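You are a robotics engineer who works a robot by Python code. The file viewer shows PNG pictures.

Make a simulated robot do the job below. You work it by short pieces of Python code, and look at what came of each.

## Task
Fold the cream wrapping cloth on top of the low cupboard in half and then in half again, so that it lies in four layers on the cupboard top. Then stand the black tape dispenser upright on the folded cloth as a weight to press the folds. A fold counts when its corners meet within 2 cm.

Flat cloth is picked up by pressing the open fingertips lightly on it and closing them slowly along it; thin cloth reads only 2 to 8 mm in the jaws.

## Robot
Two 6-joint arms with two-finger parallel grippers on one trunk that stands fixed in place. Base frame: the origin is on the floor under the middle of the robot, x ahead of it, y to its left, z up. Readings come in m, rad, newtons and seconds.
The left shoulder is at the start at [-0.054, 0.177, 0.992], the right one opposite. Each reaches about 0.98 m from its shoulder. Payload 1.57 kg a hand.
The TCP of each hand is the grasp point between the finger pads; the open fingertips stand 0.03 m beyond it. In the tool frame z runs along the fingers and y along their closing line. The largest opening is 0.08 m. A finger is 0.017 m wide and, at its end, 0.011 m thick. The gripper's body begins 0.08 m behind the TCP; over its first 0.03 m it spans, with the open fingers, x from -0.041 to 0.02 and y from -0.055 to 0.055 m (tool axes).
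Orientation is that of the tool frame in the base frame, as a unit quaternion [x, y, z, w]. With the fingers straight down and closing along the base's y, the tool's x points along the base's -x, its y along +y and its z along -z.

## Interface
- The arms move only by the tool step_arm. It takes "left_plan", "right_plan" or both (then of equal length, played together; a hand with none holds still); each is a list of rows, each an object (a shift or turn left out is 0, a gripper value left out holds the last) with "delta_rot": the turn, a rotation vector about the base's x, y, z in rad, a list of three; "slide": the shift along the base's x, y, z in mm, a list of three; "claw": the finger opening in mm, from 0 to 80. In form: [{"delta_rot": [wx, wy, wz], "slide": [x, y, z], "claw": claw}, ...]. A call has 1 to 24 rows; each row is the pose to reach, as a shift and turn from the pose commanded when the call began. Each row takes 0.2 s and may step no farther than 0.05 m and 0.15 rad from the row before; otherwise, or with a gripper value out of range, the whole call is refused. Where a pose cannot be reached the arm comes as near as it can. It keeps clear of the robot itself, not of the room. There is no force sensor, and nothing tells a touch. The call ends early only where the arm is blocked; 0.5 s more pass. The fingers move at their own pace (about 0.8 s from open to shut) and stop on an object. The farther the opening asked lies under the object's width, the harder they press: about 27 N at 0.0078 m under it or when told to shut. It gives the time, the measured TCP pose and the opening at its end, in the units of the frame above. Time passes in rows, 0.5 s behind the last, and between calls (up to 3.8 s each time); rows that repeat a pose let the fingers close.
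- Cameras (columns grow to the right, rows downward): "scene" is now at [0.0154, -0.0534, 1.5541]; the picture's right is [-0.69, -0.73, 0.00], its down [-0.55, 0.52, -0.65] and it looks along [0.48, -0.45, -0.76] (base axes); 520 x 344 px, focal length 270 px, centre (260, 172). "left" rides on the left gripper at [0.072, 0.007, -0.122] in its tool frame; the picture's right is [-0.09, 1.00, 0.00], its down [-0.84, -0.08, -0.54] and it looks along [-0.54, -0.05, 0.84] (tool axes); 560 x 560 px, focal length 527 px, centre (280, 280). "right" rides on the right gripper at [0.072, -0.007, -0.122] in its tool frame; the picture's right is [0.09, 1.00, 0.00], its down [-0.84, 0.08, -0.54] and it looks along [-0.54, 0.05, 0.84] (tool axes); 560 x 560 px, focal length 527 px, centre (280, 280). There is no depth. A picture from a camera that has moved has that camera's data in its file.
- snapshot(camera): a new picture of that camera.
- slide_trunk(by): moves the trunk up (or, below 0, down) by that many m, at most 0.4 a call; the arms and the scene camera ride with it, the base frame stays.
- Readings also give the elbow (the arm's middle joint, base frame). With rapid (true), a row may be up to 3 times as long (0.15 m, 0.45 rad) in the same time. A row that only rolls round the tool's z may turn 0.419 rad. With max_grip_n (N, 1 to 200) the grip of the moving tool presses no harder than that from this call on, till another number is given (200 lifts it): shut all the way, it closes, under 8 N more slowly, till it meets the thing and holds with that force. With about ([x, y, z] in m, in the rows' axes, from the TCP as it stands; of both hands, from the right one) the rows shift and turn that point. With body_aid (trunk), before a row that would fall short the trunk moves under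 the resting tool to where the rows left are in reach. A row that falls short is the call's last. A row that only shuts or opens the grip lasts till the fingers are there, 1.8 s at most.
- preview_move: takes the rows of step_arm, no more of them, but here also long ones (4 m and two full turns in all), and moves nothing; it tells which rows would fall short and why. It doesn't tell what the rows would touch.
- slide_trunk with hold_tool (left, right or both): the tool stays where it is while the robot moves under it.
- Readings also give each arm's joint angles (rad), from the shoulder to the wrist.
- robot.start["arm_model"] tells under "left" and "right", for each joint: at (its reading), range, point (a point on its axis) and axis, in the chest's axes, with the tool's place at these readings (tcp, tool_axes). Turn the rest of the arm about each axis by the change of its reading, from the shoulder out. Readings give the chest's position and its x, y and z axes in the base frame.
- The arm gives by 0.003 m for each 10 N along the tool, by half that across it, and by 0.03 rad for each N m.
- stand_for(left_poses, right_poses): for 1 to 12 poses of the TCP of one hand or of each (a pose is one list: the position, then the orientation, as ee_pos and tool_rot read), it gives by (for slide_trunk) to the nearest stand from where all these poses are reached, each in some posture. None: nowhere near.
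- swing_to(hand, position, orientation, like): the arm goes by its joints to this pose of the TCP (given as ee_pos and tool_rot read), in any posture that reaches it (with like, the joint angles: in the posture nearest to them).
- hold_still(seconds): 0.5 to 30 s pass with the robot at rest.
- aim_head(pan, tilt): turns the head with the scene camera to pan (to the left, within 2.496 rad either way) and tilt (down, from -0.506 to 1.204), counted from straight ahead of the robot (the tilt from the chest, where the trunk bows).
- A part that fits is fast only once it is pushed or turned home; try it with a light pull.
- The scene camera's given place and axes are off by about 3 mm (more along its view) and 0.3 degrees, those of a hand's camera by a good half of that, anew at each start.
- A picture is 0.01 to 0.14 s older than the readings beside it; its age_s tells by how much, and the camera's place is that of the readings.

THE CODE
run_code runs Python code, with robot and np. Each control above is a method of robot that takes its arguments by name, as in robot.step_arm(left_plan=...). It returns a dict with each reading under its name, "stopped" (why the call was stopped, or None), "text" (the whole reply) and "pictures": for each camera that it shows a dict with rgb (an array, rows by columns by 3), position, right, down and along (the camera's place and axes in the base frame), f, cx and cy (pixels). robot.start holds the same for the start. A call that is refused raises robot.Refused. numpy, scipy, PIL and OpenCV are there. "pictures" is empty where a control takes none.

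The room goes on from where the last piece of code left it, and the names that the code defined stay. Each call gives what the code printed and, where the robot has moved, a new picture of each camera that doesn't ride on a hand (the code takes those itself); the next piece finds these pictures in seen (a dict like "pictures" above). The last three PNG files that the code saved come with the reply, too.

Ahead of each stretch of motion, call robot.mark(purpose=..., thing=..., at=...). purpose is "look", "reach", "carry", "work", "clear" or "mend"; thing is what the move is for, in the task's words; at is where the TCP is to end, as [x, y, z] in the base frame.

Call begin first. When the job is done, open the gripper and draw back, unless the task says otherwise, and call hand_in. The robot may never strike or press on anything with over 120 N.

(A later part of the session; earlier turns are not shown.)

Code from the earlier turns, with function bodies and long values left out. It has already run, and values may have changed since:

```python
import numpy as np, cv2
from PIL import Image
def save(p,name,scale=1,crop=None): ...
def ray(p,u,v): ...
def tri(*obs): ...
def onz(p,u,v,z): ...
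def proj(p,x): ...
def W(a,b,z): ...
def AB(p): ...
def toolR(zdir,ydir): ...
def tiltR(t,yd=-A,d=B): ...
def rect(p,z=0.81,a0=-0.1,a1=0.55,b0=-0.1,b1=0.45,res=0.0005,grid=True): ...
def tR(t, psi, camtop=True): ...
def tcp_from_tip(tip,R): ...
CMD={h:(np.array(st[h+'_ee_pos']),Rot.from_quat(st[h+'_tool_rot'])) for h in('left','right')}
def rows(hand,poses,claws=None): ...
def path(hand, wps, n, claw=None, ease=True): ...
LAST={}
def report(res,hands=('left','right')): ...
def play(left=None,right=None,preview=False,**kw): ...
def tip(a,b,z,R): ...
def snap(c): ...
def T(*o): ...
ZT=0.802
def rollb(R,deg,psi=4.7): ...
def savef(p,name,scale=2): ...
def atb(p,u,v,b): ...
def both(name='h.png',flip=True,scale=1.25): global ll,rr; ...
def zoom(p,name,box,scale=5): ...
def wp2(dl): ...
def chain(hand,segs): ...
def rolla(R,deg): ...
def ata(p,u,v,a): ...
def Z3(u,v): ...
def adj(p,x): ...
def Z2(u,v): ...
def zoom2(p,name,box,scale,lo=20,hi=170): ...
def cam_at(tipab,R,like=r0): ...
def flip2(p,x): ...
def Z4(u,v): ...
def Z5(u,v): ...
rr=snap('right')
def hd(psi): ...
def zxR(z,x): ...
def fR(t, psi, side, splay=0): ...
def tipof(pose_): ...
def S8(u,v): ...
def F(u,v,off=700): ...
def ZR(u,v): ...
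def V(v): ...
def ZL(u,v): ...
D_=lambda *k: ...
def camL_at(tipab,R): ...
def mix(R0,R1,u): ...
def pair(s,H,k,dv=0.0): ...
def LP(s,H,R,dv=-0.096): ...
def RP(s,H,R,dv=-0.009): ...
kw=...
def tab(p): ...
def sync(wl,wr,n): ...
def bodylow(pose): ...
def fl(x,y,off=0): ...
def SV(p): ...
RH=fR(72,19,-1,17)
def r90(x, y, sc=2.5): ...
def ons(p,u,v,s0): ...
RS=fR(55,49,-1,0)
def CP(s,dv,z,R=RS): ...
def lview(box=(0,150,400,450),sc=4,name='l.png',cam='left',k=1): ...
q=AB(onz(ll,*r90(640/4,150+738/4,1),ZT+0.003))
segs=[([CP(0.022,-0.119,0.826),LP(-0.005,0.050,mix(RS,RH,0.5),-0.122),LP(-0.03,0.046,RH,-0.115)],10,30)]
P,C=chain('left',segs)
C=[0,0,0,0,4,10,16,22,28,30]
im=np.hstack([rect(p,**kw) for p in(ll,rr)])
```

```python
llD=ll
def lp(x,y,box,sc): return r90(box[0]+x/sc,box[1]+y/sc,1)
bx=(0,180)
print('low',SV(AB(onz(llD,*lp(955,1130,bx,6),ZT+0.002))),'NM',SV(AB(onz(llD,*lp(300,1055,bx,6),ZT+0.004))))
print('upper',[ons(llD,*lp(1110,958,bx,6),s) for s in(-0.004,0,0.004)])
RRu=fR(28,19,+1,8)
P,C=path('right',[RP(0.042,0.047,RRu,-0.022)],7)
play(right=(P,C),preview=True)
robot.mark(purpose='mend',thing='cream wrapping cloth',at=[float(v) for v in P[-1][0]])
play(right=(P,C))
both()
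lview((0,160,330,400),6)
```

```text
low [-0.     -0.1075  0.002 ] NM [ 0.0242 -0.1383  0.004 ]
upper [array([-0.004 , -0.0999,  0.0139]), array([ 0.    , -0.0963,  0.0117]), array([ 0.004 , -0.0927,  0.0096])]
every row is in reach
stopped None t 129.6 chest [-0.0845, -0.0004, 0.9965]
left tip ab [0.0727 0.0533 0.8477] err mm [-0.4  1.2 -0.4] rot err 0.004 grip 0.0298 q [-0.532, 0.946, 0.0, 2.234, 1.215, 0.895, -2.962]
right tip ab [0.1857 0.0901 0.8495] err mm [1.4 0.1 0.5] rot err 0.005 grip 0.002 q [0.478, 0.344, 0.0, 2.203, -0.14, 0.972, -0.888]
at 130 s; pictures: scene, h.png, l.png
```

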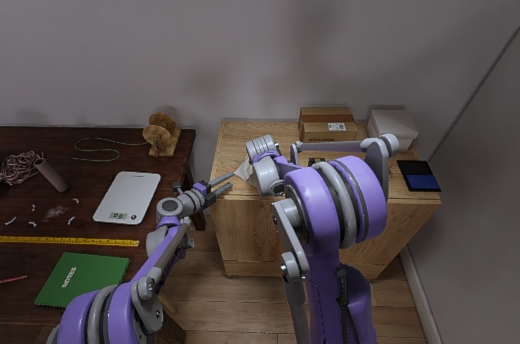

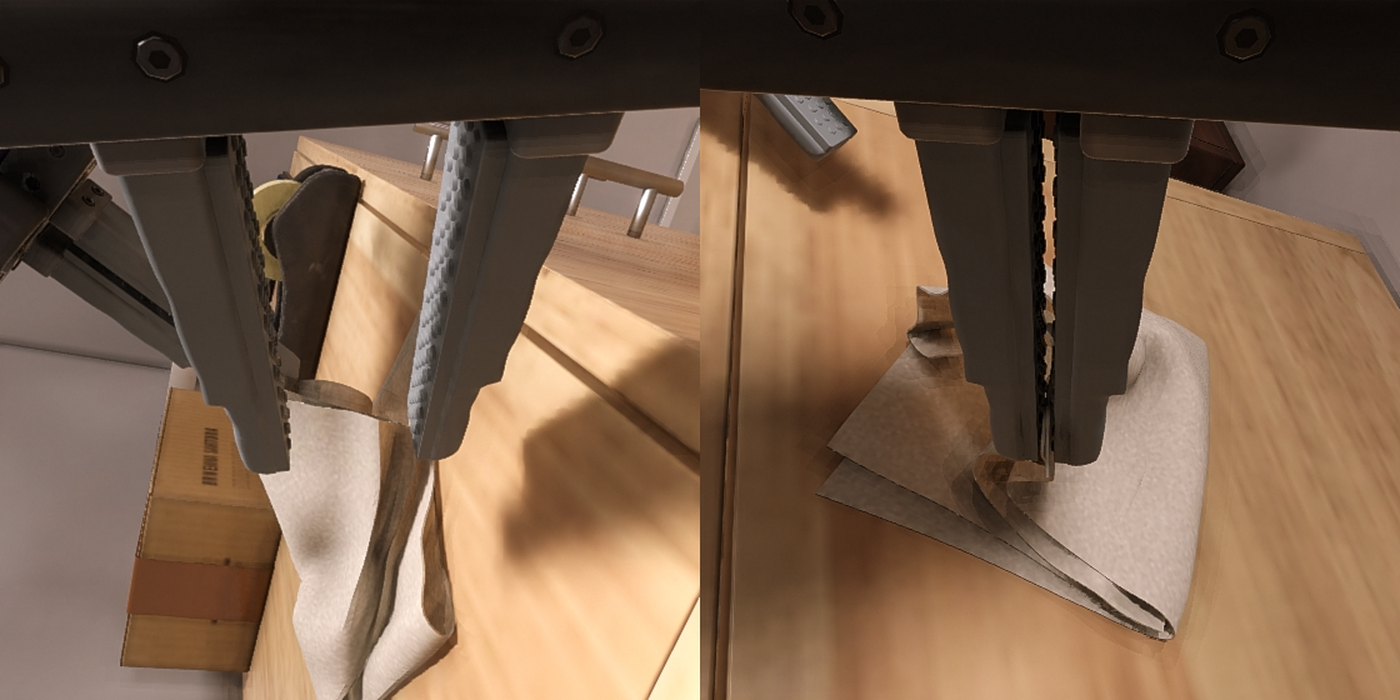

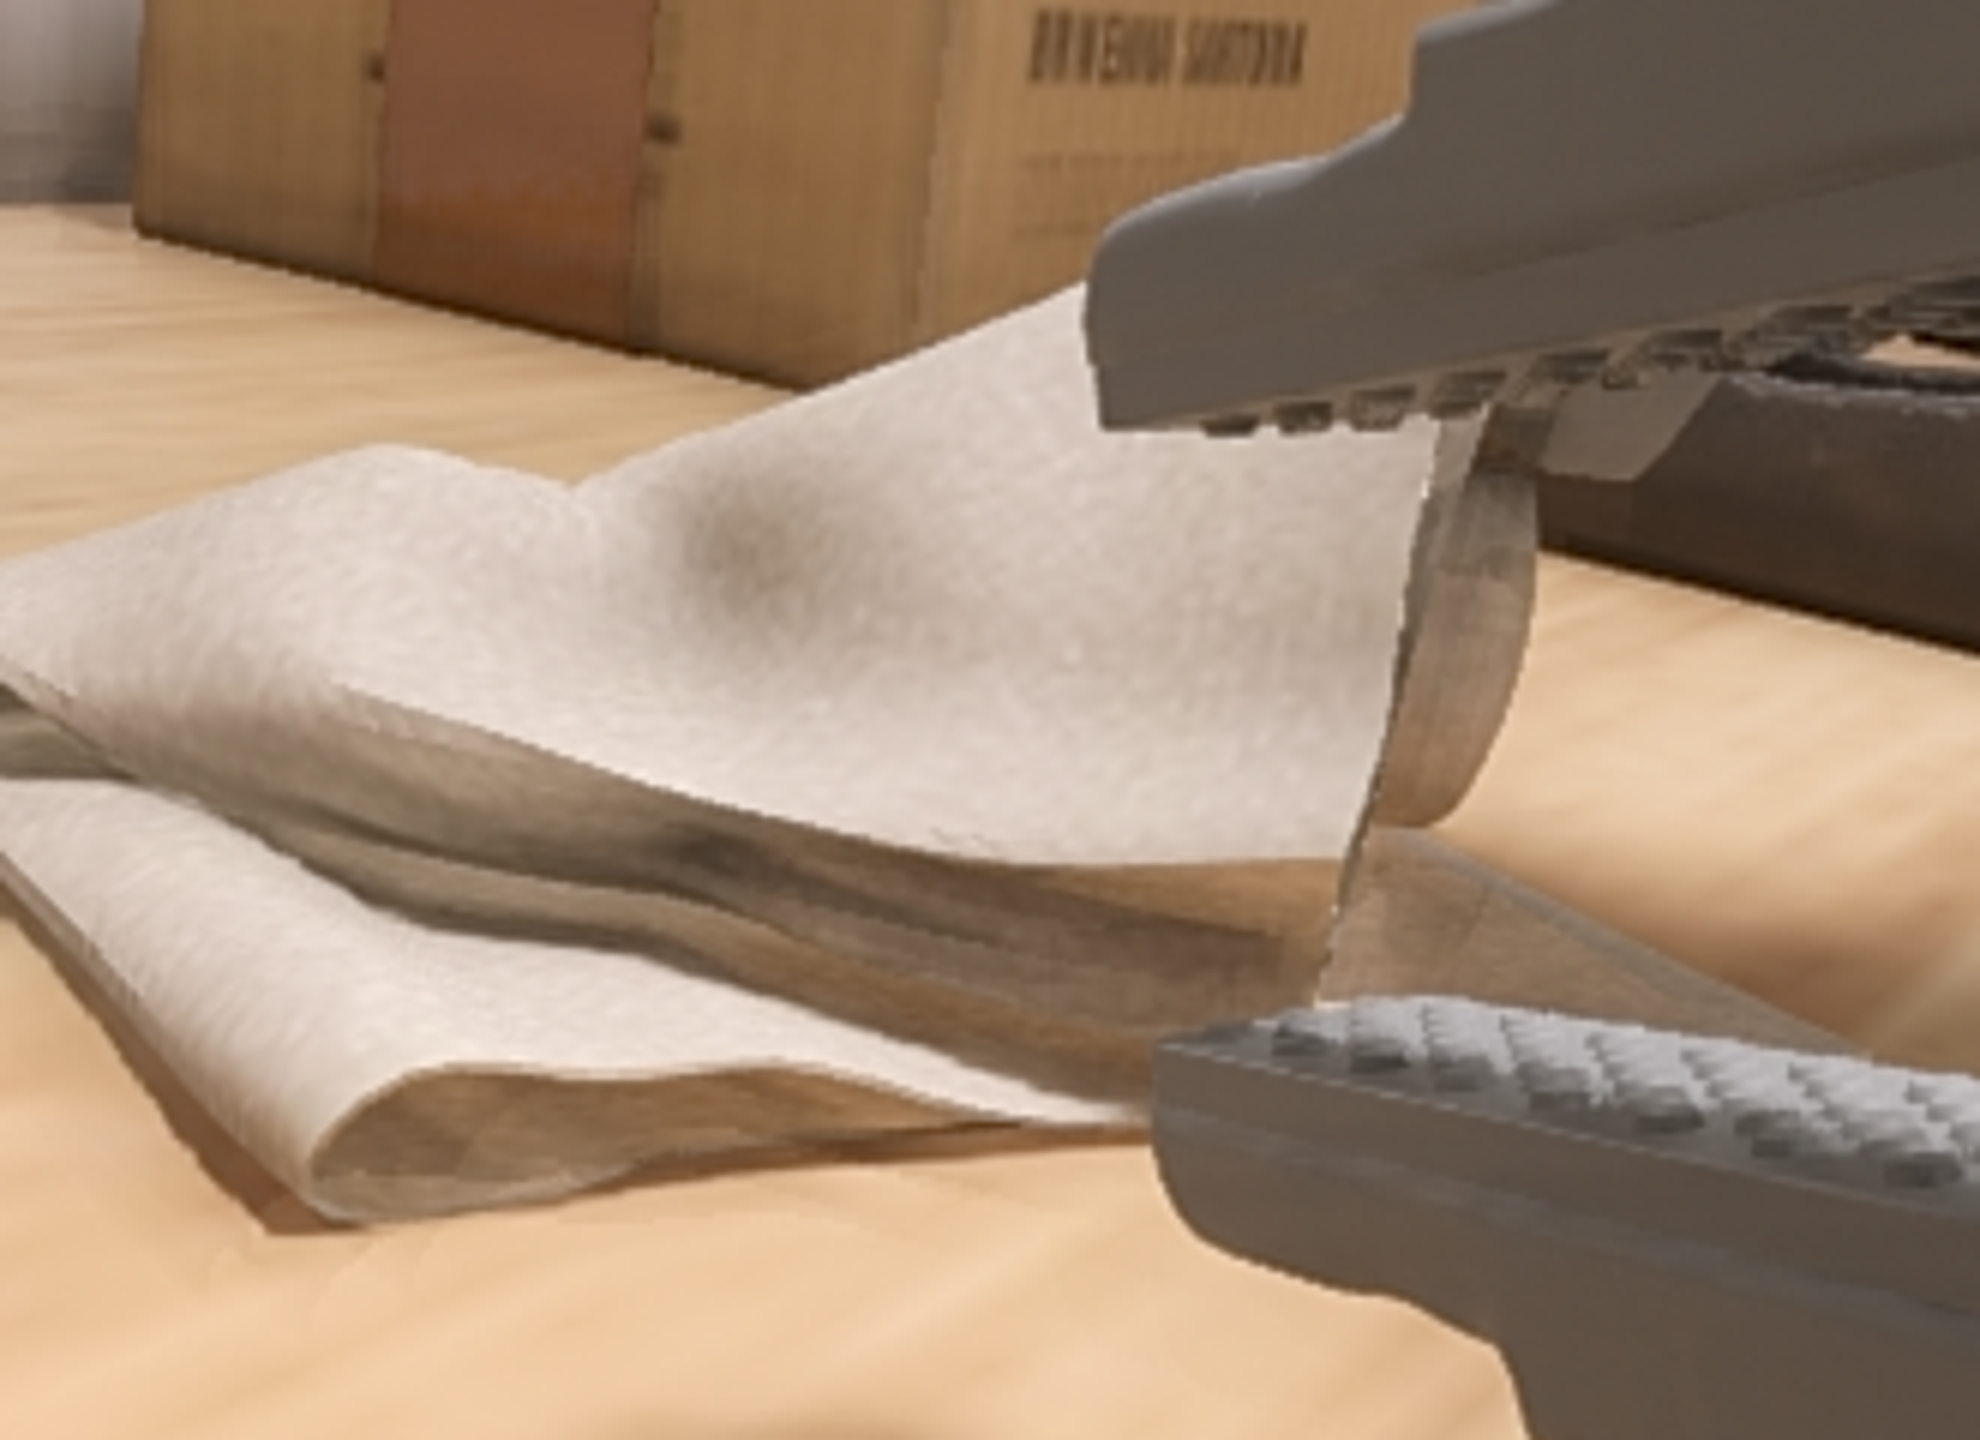

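```python
zoom2('right','z2.png',(140,200,240,320),12,20,200)
zoom2('right','z1.png',(80,200,420,530),4,20,220)
sc=snap('scene'); save(sc,'s.png',12,(220,145,280,195))
print(SV(AB(rr['position'])),SV(AB(ll['position'])))
```

```text
[-0.0189  0.0689  0.1755] [-0.1459 -0.2285  0.0909]
at 130 s; pictures: z2.png, z1.png, s.png
```

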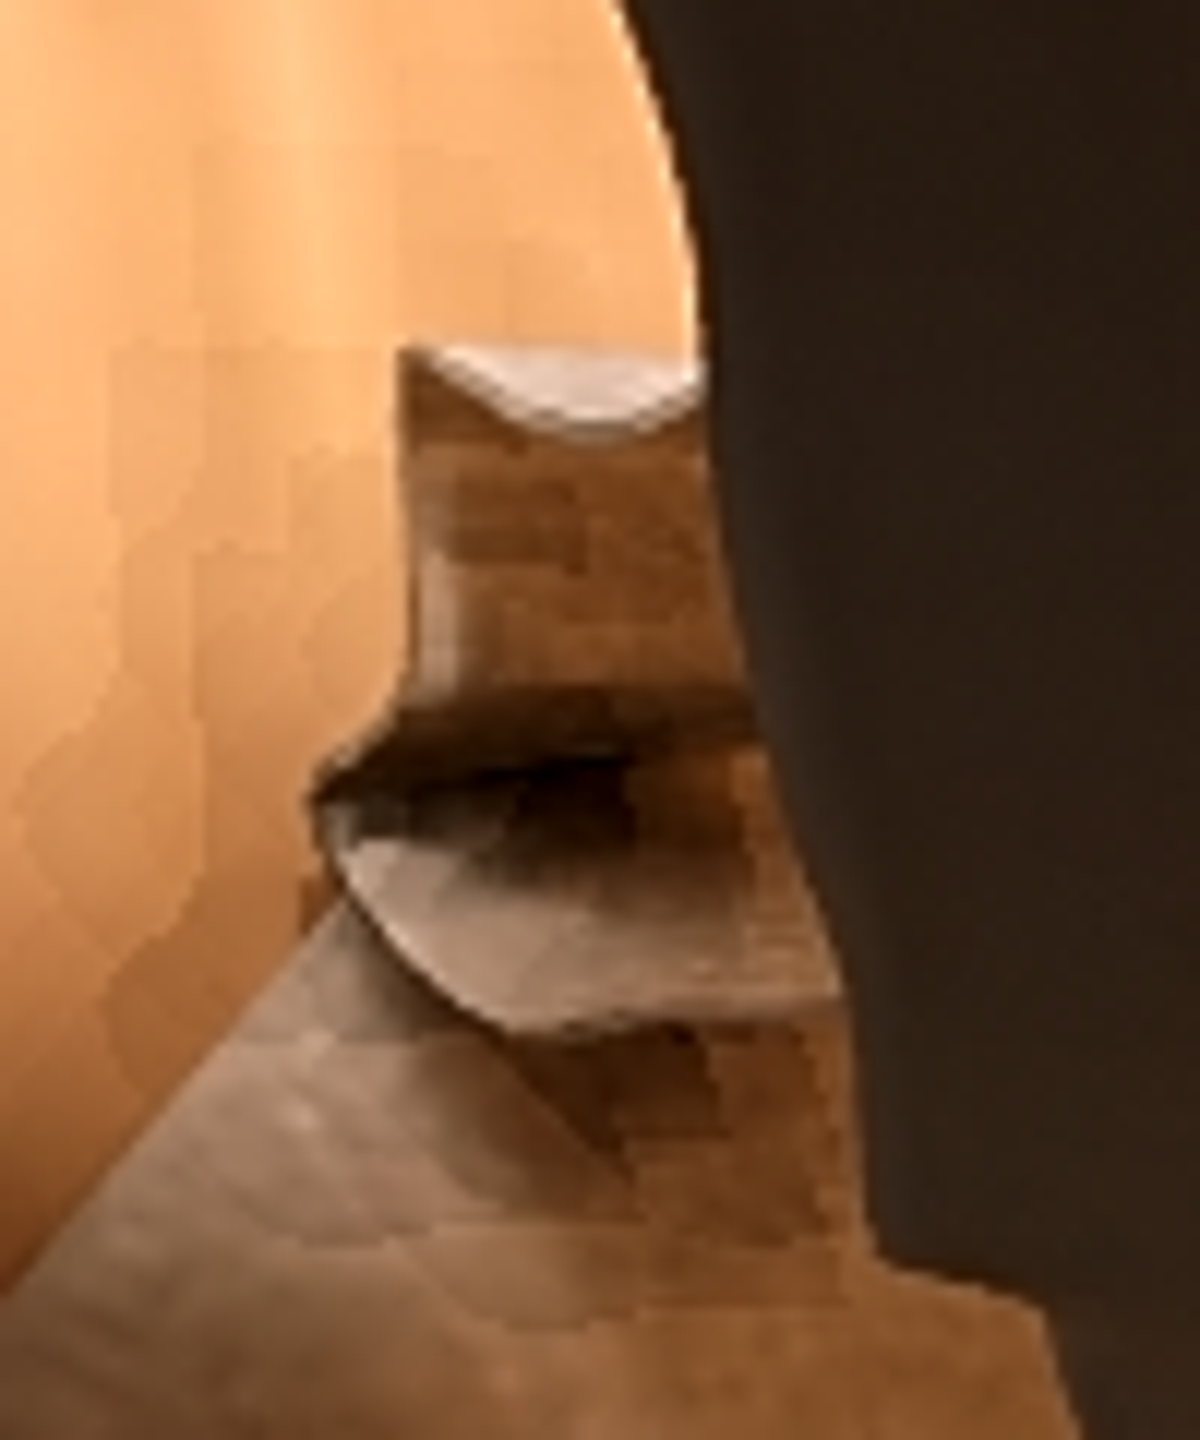

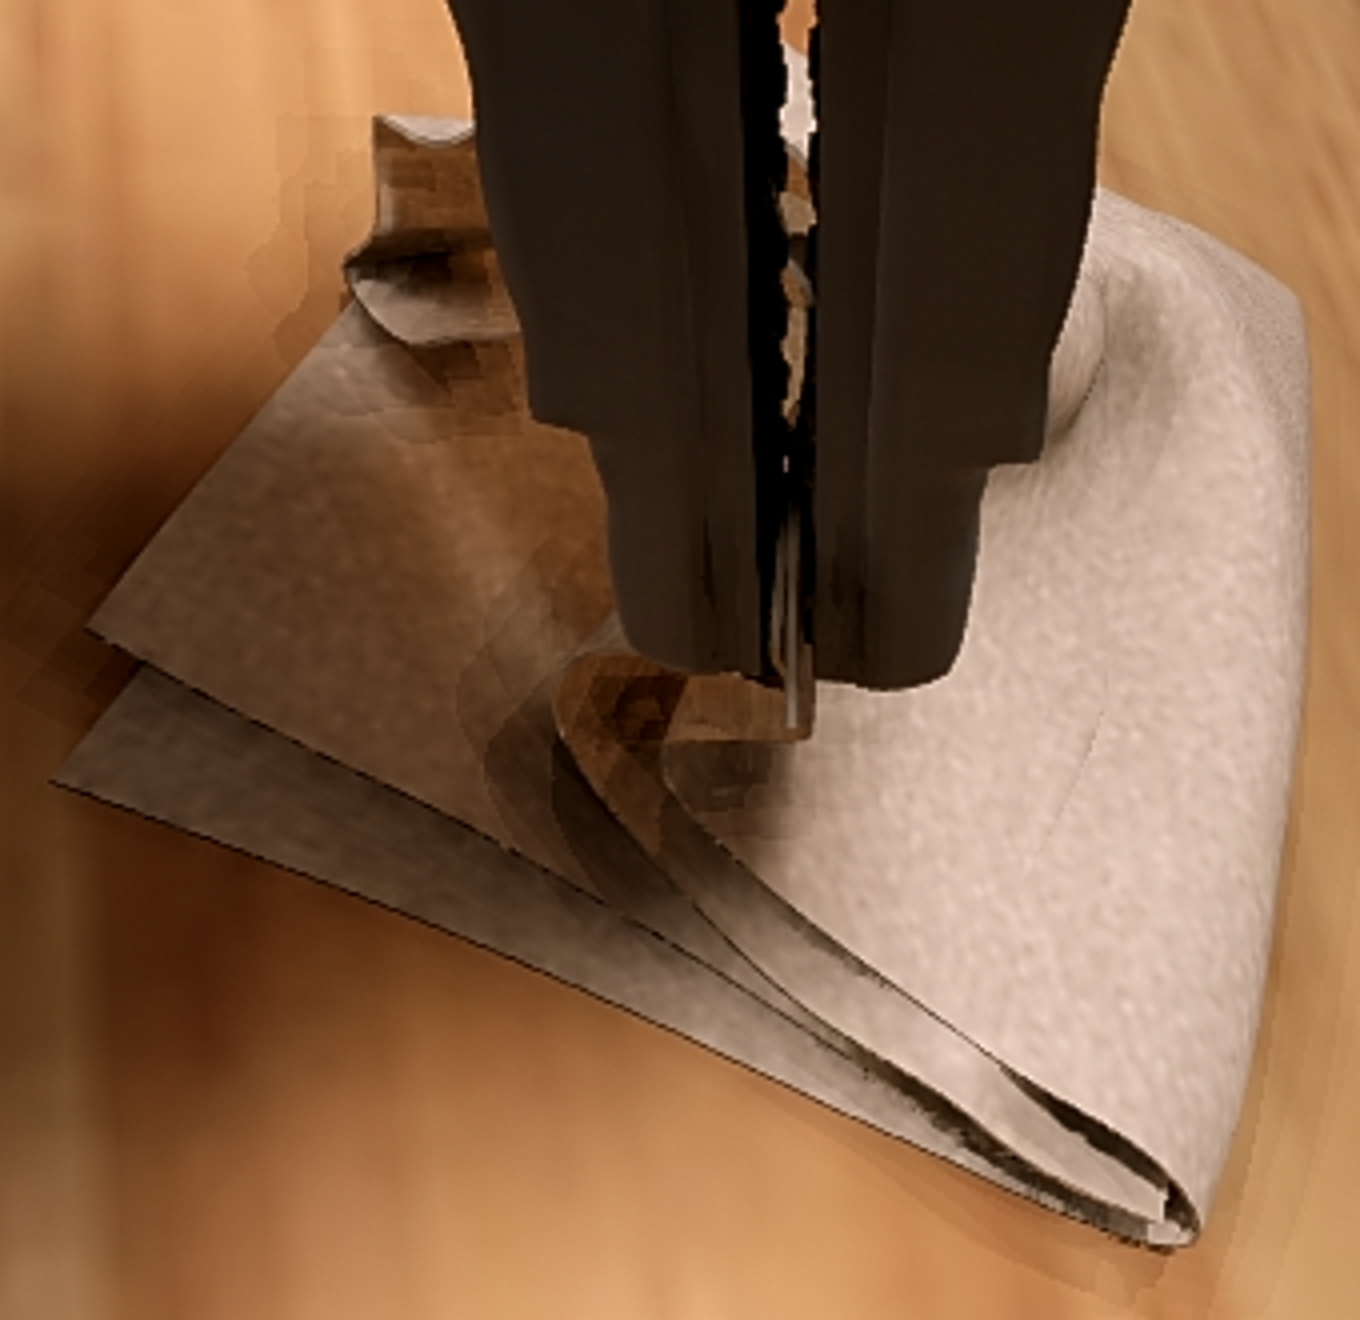

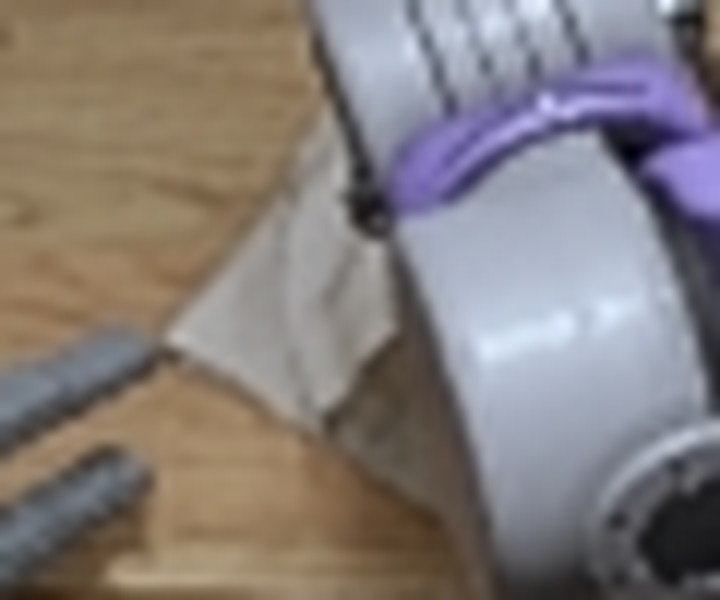

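```python
bx=(0,160)
def rf(x,y): return (560-x,560-y)
x,e=T((ll,*lp(1345,860,bx,6)),(rr,*rf(173.8,229)));print('upper',SV(x),e)
def epi(pa,ua,pb,zs):
    out=[]
    for z in zs:
        X=onz(pa,*ua,ZT+z);u,v=proj(pb,X);out.append((SV(AB(X)).tolist(),(round(v*6),round((560-u-160)*6))))
    return out
for n,q in dict(valley=(173.8,258.3),low=(166.3,265.8),i1=(183.3,286.3),i2=(210,284),o1=(189,235.5),o2=(198,231.5)).items():
    print(n)
    for r in epi(rr,rf(*q),ll,(0.002,0.008,0.014,0.02,0.03,0.04)): print('   ',r)
for n,(x,y) in dict(c1=(80+88/4,200+628/4),c2=(80+50/4,200+782/4),fold=(80+1190/4,200+1245/4)).items():
    q=AB(onz(rr,*rf(x,y),ZT+0.001));print(n,np.round(q,4),SV(q))
print('NM',SV(AB(onz(ll,*lp(310,1190,bx,6),ZT+0.004))))
```

```text
upper [ 0.0013 -0.0761  0.0242] [0.0003, 0.0003]
valley
    ([0.0084, -0.0818, 0.002], (1173, 1130))
    ([0.0075, -0.0766, 0.008], (1247, 1044))
    ([0.0065, -0.0714, 0.014], (1320, 961))
    ([0.0056, -0.0662, 0.02], (1392, 878))
    ([0.004, -0.0575, 0.03], (1509, 744))
    ([0.0024, -0.0488, 0.04], (1622, 613))
low
    ([0.0063, -0.0763, 0.002], (1250, 1126))
    ([0.0055, -0.0713, 0.008], (1320, 1042))
    ([0.0046, -0.0663, 0.014], (1389, 959))
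    ([0.0037, -0.0613, 0.02], (1456, 878))
    ([0.0023, -0.0529, 0.03], (1567, 745))
    ([0.0008, -0.0445, 0.04], (1675, 615))
i1
    ([0.0156, -0.0695, 0.002], (1235, 1066))
    ([0.0144, -0.0647, 0.008], (1303, 988))
    ([0.0132, -0.0599, 0.014], (1370, 911))
    ([0.012, -0.0551, 0.02], (1436, 835))
    ([0.01, -0.0471, 0.03], (1544, 710))
    ([0.0081, -0.0392, 0.04], (1650, 587))
i2
    ([0.0266, -0.0761, 0.002], (1075, 1031))
    ([0.025, -0.0711, 0.008], (1148, 955))
    ([0.0234, -0.0661, 0.014], (1221, 879))
    ([0.0219, -0.0611, 0.02], (1293, 805))
    ([0.0192, -0.0527, 0.03], (1411, 683))
    ([0.0166, -0.0444, 0.04], (1527, 563))
o1
    ([0.012, -0.0979, 0.002], (959, 1154))
    ([0.0109, -0.0921, 0.008], (1047, 1064))
    ([0.0098, -0.0864, 0.014], (1132, 976))
    ([0.0088, -0.0806, 0.02], (1215, 889))
    ([0.007, -0.071, 0.03], (1351, 749))
    ([0.0052, -0.0614, 0.04], (1481, 613))
o2
    ([0.0154, -0.1025, 0.002], (873, 1149))
    ([0.0142, -0.0966, 0.008], (964, 1058))
    ([0.013, -0.0907, 0.014], (1054, 969))
    ([0.0119, -0.0847, 0.02], (1141, 882))
    ([0.0099, -0.0749, 0.03], (1283, 742))
    ([0.0079, -0.065, 0.04], (1421, 606))
c1 [0.1644 0.0466 0.803 ] [-0.0054 -0.0268  0.001 ]
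c2 [0.1788 0.0431 0.803 ] [-0.004 -0.012  0.001]
fold [0.2272 0.151  0.803 ] [ 0.1138 -0.0014  0.001 ]
NM [ 0.022  -0.1386  0.004 ]
at 130 s; pictures: none, as the robot has not moved
```

```python
print([j['range'] for j in robot.start['arm_model']['left']['joints']] if 'joints' in robot.start['arm_model']['left'] else robot.start['arm_model']['left'])
def kR(t,psi,rho):
    R=fR(t,psi,-1,0);x=R.apply([1,0,0]);z=R.apply([0,0,1]);up=np.cross(z,x);up*=np.sign(up[2])
    r=np.radians(rho);return zxR(z,x*np.cos(r)-up*np.sin(r))
def FP(s,dv,H,R,op):
    y=R.apply([0,1,0]);y*=np.sign(y[2]);p,_=LP(s,H,R,dv);return (p+y*(op/2000+0.0055),R)
RK=kR(72,29,40)
wp=[FP(-0.022,-0.066,0.034,RK,24),FP(0.009,-0.057,0.026,RK,24),FP(0.018,-0.068,0.026,RK,24),FP(0.027,-0.085,0.026,RK,24)]
for w in wp: print(SV(tab(w)),round(bodylow(w),3))
P,C=chain('left',[([wp[0],wp[1]],10,24),([wp[2],wp[3]],6,24)])
play(left=(P,C),preview=True)
```

```text
{'at': [-0.37053, 0.21223, 0.0, 1.54339, -0.05184, 1.43815, 0.37402], 'range': [[-2.25147, 2.25147], [-0.90757, 1.46608], [0.0, 0.0], [0.48869, 2.9147], [-2.86234, 2.86234], [-2.00713, 2.00713], [-3.00197, 3.00197]], 'point': [[0.03, 0.1766, -0.1619], [0.03, 0.1766, 0.0], [0.0502, 0.1687, 0.1007], [0.0974, 0.1504, 0.3355], [0.3926, 0.0357, 0.3442], [0.4858, -0.0005, 0.3442], [0.495, -0.0005, 0.2798]], 'axis': [[0.0, 0.0, 1.0], [0.0, 0.0, 0.0], [0.0, 0.0, 0.0], [0.0, 0.0, 0.0], [-0.9322, 0.3621, 0.0], [0.3616, 0.9309, 0.0518], [-0.1419, 0.0, 0.9899]], 'slides': [False, False, False, False, False, False, False], 'tcp': [0.517, -0.0005, 0.1264], 'tool_axes': [[-0.9899, 0.0, -0.1419], [0.0, 1.0, 0.0], [0.1419, 0.0, -0.9899]]}
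[-0.016  -0.0764  0.0467] 0.028
[ 0.015  -0.0674  0.0387] 0.02
[ 0.024  -0.0784  0.0387] 0.02
[ 0.033  -0.0954  0.0387] 0.02
every row is in reach
at 130 s; pictures: scene
```

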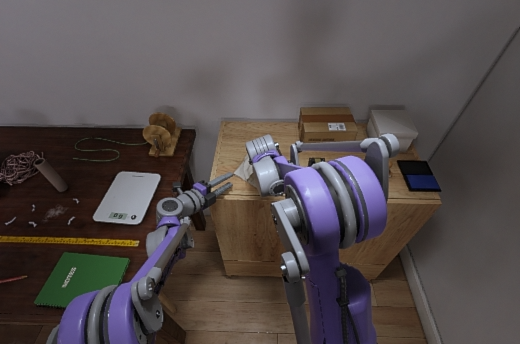

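```python
P,C=chain('left',[([wp[0],wp[1]],11,24)])
robot.mark(purpose='mend',thing='cream wrapping cloth',at=[float(v) for v in P[-1][0]])
llE=ll;rrE=rr
play(left=(P,C))
both()
zoom2('right','z1.png',(40,140,300,380),6,20,220)
lview((60,160,390,400),6)
```

```text
stopped None t 132.6 chest [-0.0843, -0.0005, 0.9965]
left tip ab [0.1322 0.0804 0.8407] err mm [-0.4  1.3  0.1] rot err 0.005 grip 0.0242 q [-0.675, 0.953, 0.0, 2.271, 1.096, 0.635, -2.189]
right tip ab [0.1859 0.09   0.8491] err mm [1.5 0.  0.1] rot err 0.003 grip 0.002 q [0.478, 0.344, 0.0, 2.203, -0.141, 0.972, -0.887]
at 133 s; pictures: scene, h.png, z1.png, l.png
```

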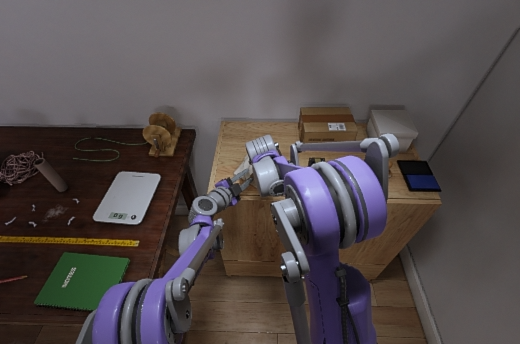

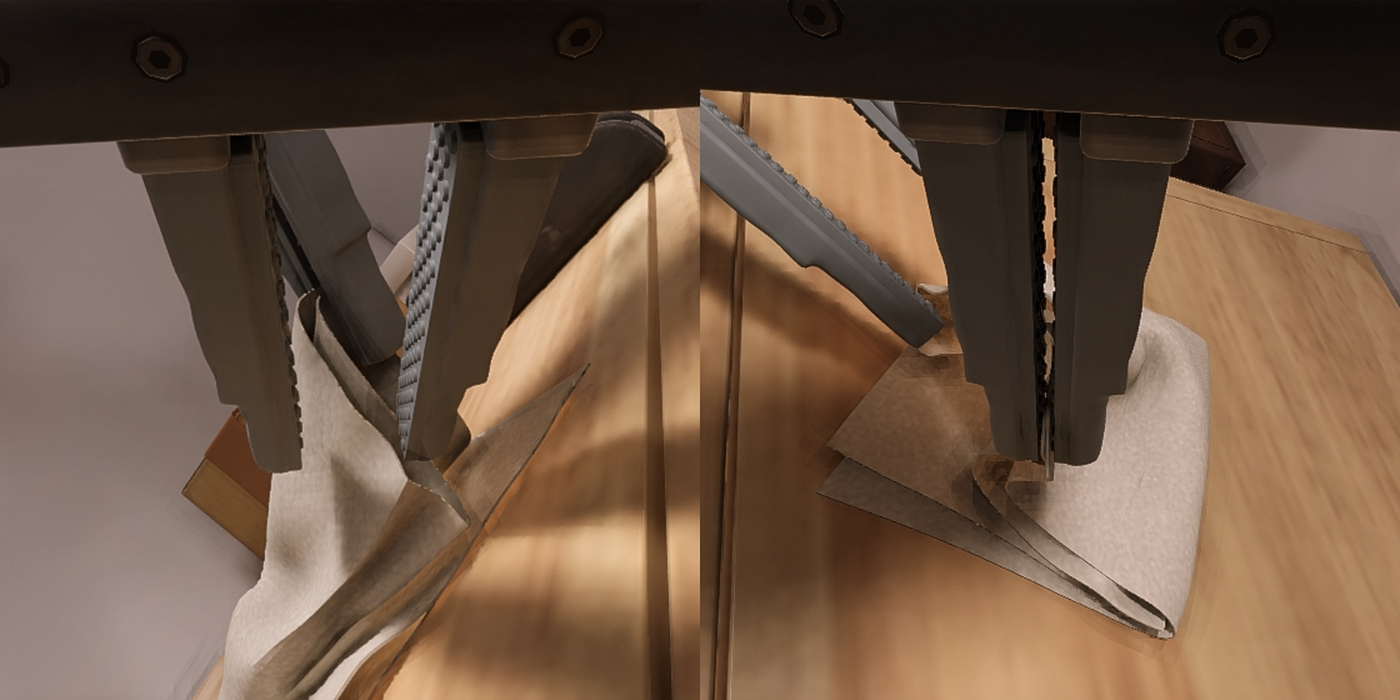

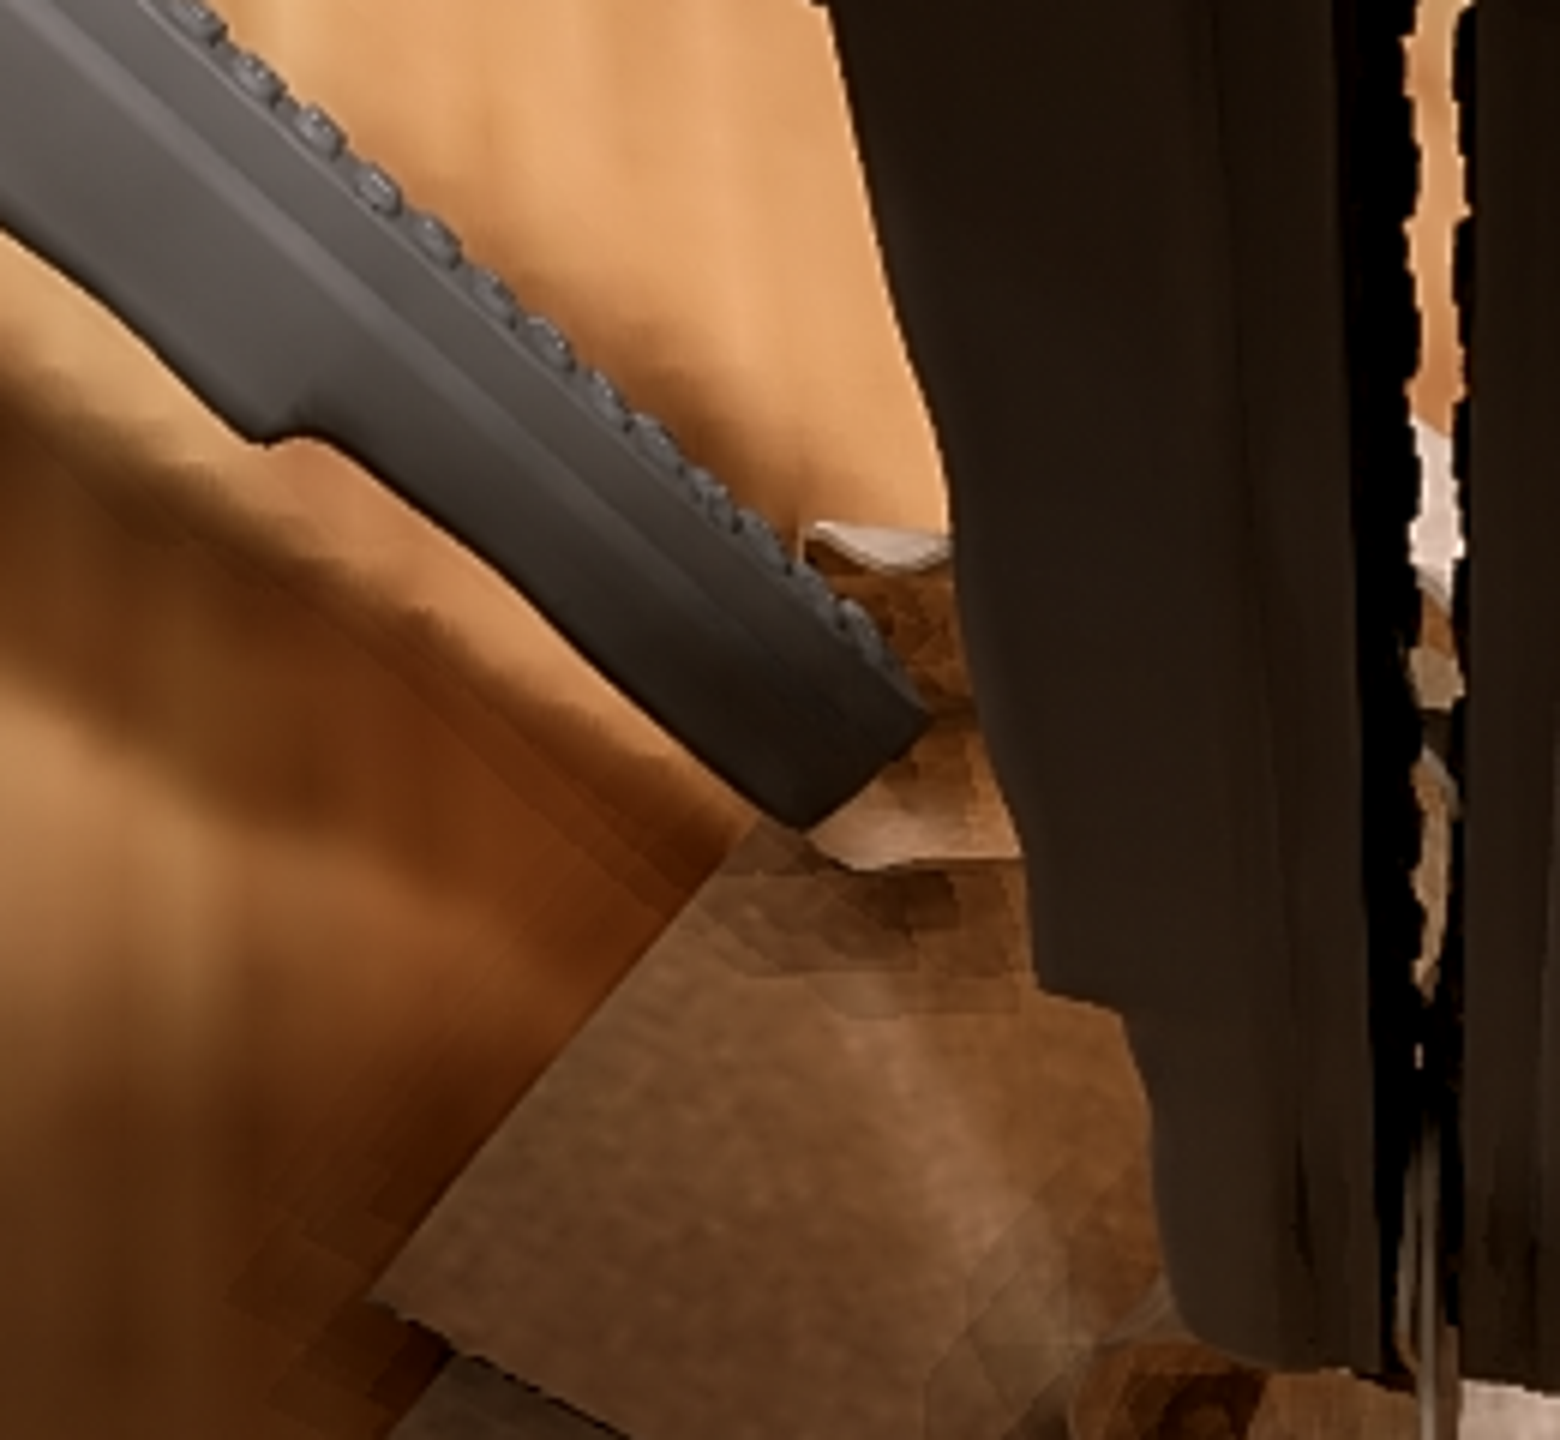

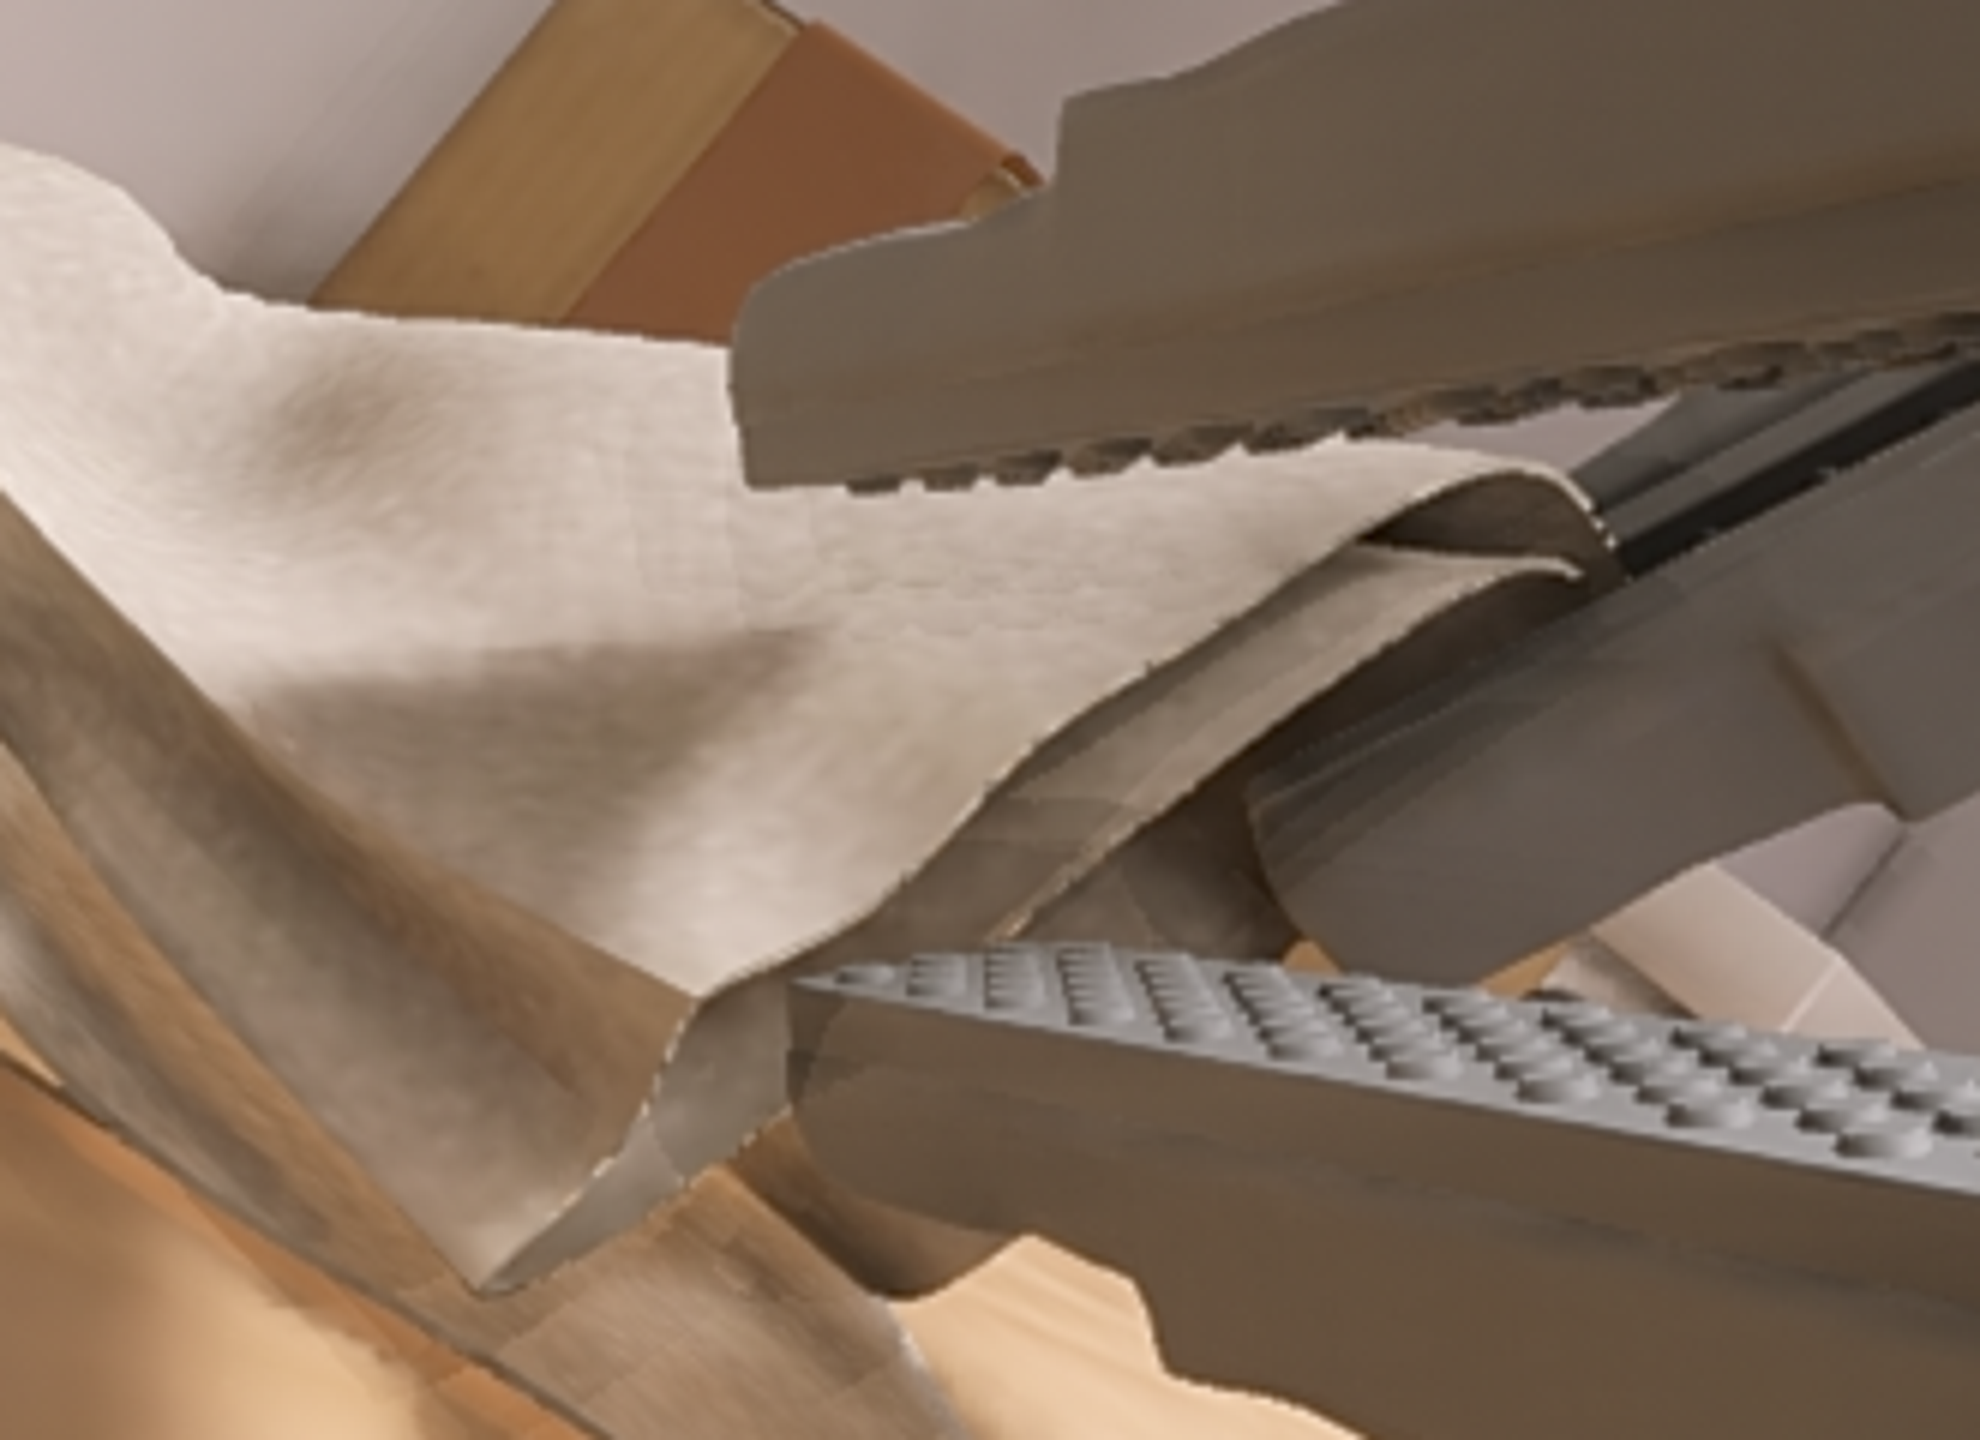

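```python
bx=(60,160)
def cross(pa,ua,pb,poly):
    best=None
    pts=[np.array(a)+(np.array(b)-np.array(a))*t for a,b in zip(poly[:-1],poly[1:]) for t in np.linspace(0,1,40)]
    for q in pts:
        x,e=tri((pa,*ua),(pb,*lp(*q,bx,6)))
        if best is None or e[0]<best[1]: best=(x,e[0],q)
    return SV(AB(best[0])),best[1],best[2].round()
inner=[(478,1293),(680,1185),(790,1110),(1000,940),(1250,750),(1570,570)];outer=[(697,997),(860,920),(1030,750),(1360,540),(1520,475),(1615,550)]
for n,a,b in(('U',(173.8,229),(697,997)),('val',(173.8,258.3),(650,1115)),('Lc',(166.3,265.8),(478,1293))):
    x,e=T((rrE,*rf(*a)),(ll,*lp(*b,bx,6)));print(n,SV(x),e)
for n,q in dict(i1=(183.3,286.3),i2=(210,284),ig=(277.5,266)).items(): print(n,cross(rrE,rf(*q),ll,inner))
for n,q in dict(o1=(189,235.5),o2=(198,231.5),og=(280,237.5)).items(): print(n,cross(rrE,rf(*q),ll,outer))
r=LAST['r'];print([k for k in r.keys()])
p,R=CMD['left'];y=R.apply([0,1,0]);y*=np.sign(y[2])
for sx in(-1,1):
    for dy in(0.012,0.023): print(sx,dy,SV(AB(tipof(CMD['left'])-y*dy+sx*0.0085*R.apply([1,0,0]))))
```

```text
U [ 0.0013 -0.0758  0.0241] [0.0006, 0.0006]
val [ 0.0064 -0.0698  0.0163] [0.0003, 0.0003]
Lc [ 0.0054 -0.0726  0.0055] [0.0007, 0.0007]
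i1 (array([ 0.0138, -0.0623,  0.0109]), 0.0, array([ 649., 1202.]))
i2 (array([ 0.0191, -0.0522,  0.0305]), 0.0, array([973., 962.]))
ig (array([ 0.0259, -0.0322,  0.0717]), 0.0012, array([1570.,  570.]))
o1 (array([ 0.0063, -0.0674,  0.0337]), 0.0, array([908., 872.]))
o2 (array([ 0.008 , -0.0656,  0.0394]), 0.0, array([991., 789.]))
og (array([ 0.0245, -0.041 ,  0.0738]), 0.0014, array([1520.,  475.]))
['stopped', 'text', 't', 'left_ee_pos', 'left_tool_rot', 'left_grip_width', 'left_joint angles', 'left_elbow', 'right_ee_pos', 'right_tool_rot', 'right_grip_width', 'right_joint angles', 'right_elbow', "left joints allow a turn about the tool's z of", 'trunk travel left (down, up)', 'chest position', 'chest axes', 'head pan, tilt', 'pictures']
-1 0.012 [ 0.0114 -0.0535  0.0352]
-1 0.023 [ 0.0076 -0.047   0.0272]
1 0.012 [ 0.0104 -0.067   0.0248]
1 0.023 [ 0.0066 -0.0604  0.0168]
at 133 s; pictures: none, as the robot has not moved
```

```python
P,C=chain('left',[([FP(0.0175,-0.068,0.026,RK,24),FP(0.025,-0.080,0.026,RK,24),FP(0.028,-0.092,0.027,RK,24)],9,24)])
robot.mark(purpose='mend',thing='cream wrapping cloth',at=[float(v) for v in P[-1][0]])
play(left=(P,None))
both()
zoom2('right','z1.png',(40,140,300,380),5,20,220)
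lview((60,160,390,400),5)
```

```text
stopped None t 134.9 chest [-0.0843, -0.0004, 0.9966]
left tip ab [0.1065 0.1079 0.8414] err mm [ 0.7 -0.6 -0.2] rot err 0.005 grip 0.0242 q [-0.641, 1.023, 0.0, 2.168, 1.117, 0.667, -2.217]
right tip ab [0.1858 0.09   0.8491] err mm [1.3 0.  0.1] rot err 0.003 grip 0.002 q [0.478, 0.344, 0.0, 2.203, -0.141, 0.972, -0.887]
at 135 s; pictures: scene, h.png, z1.png, l.png
```

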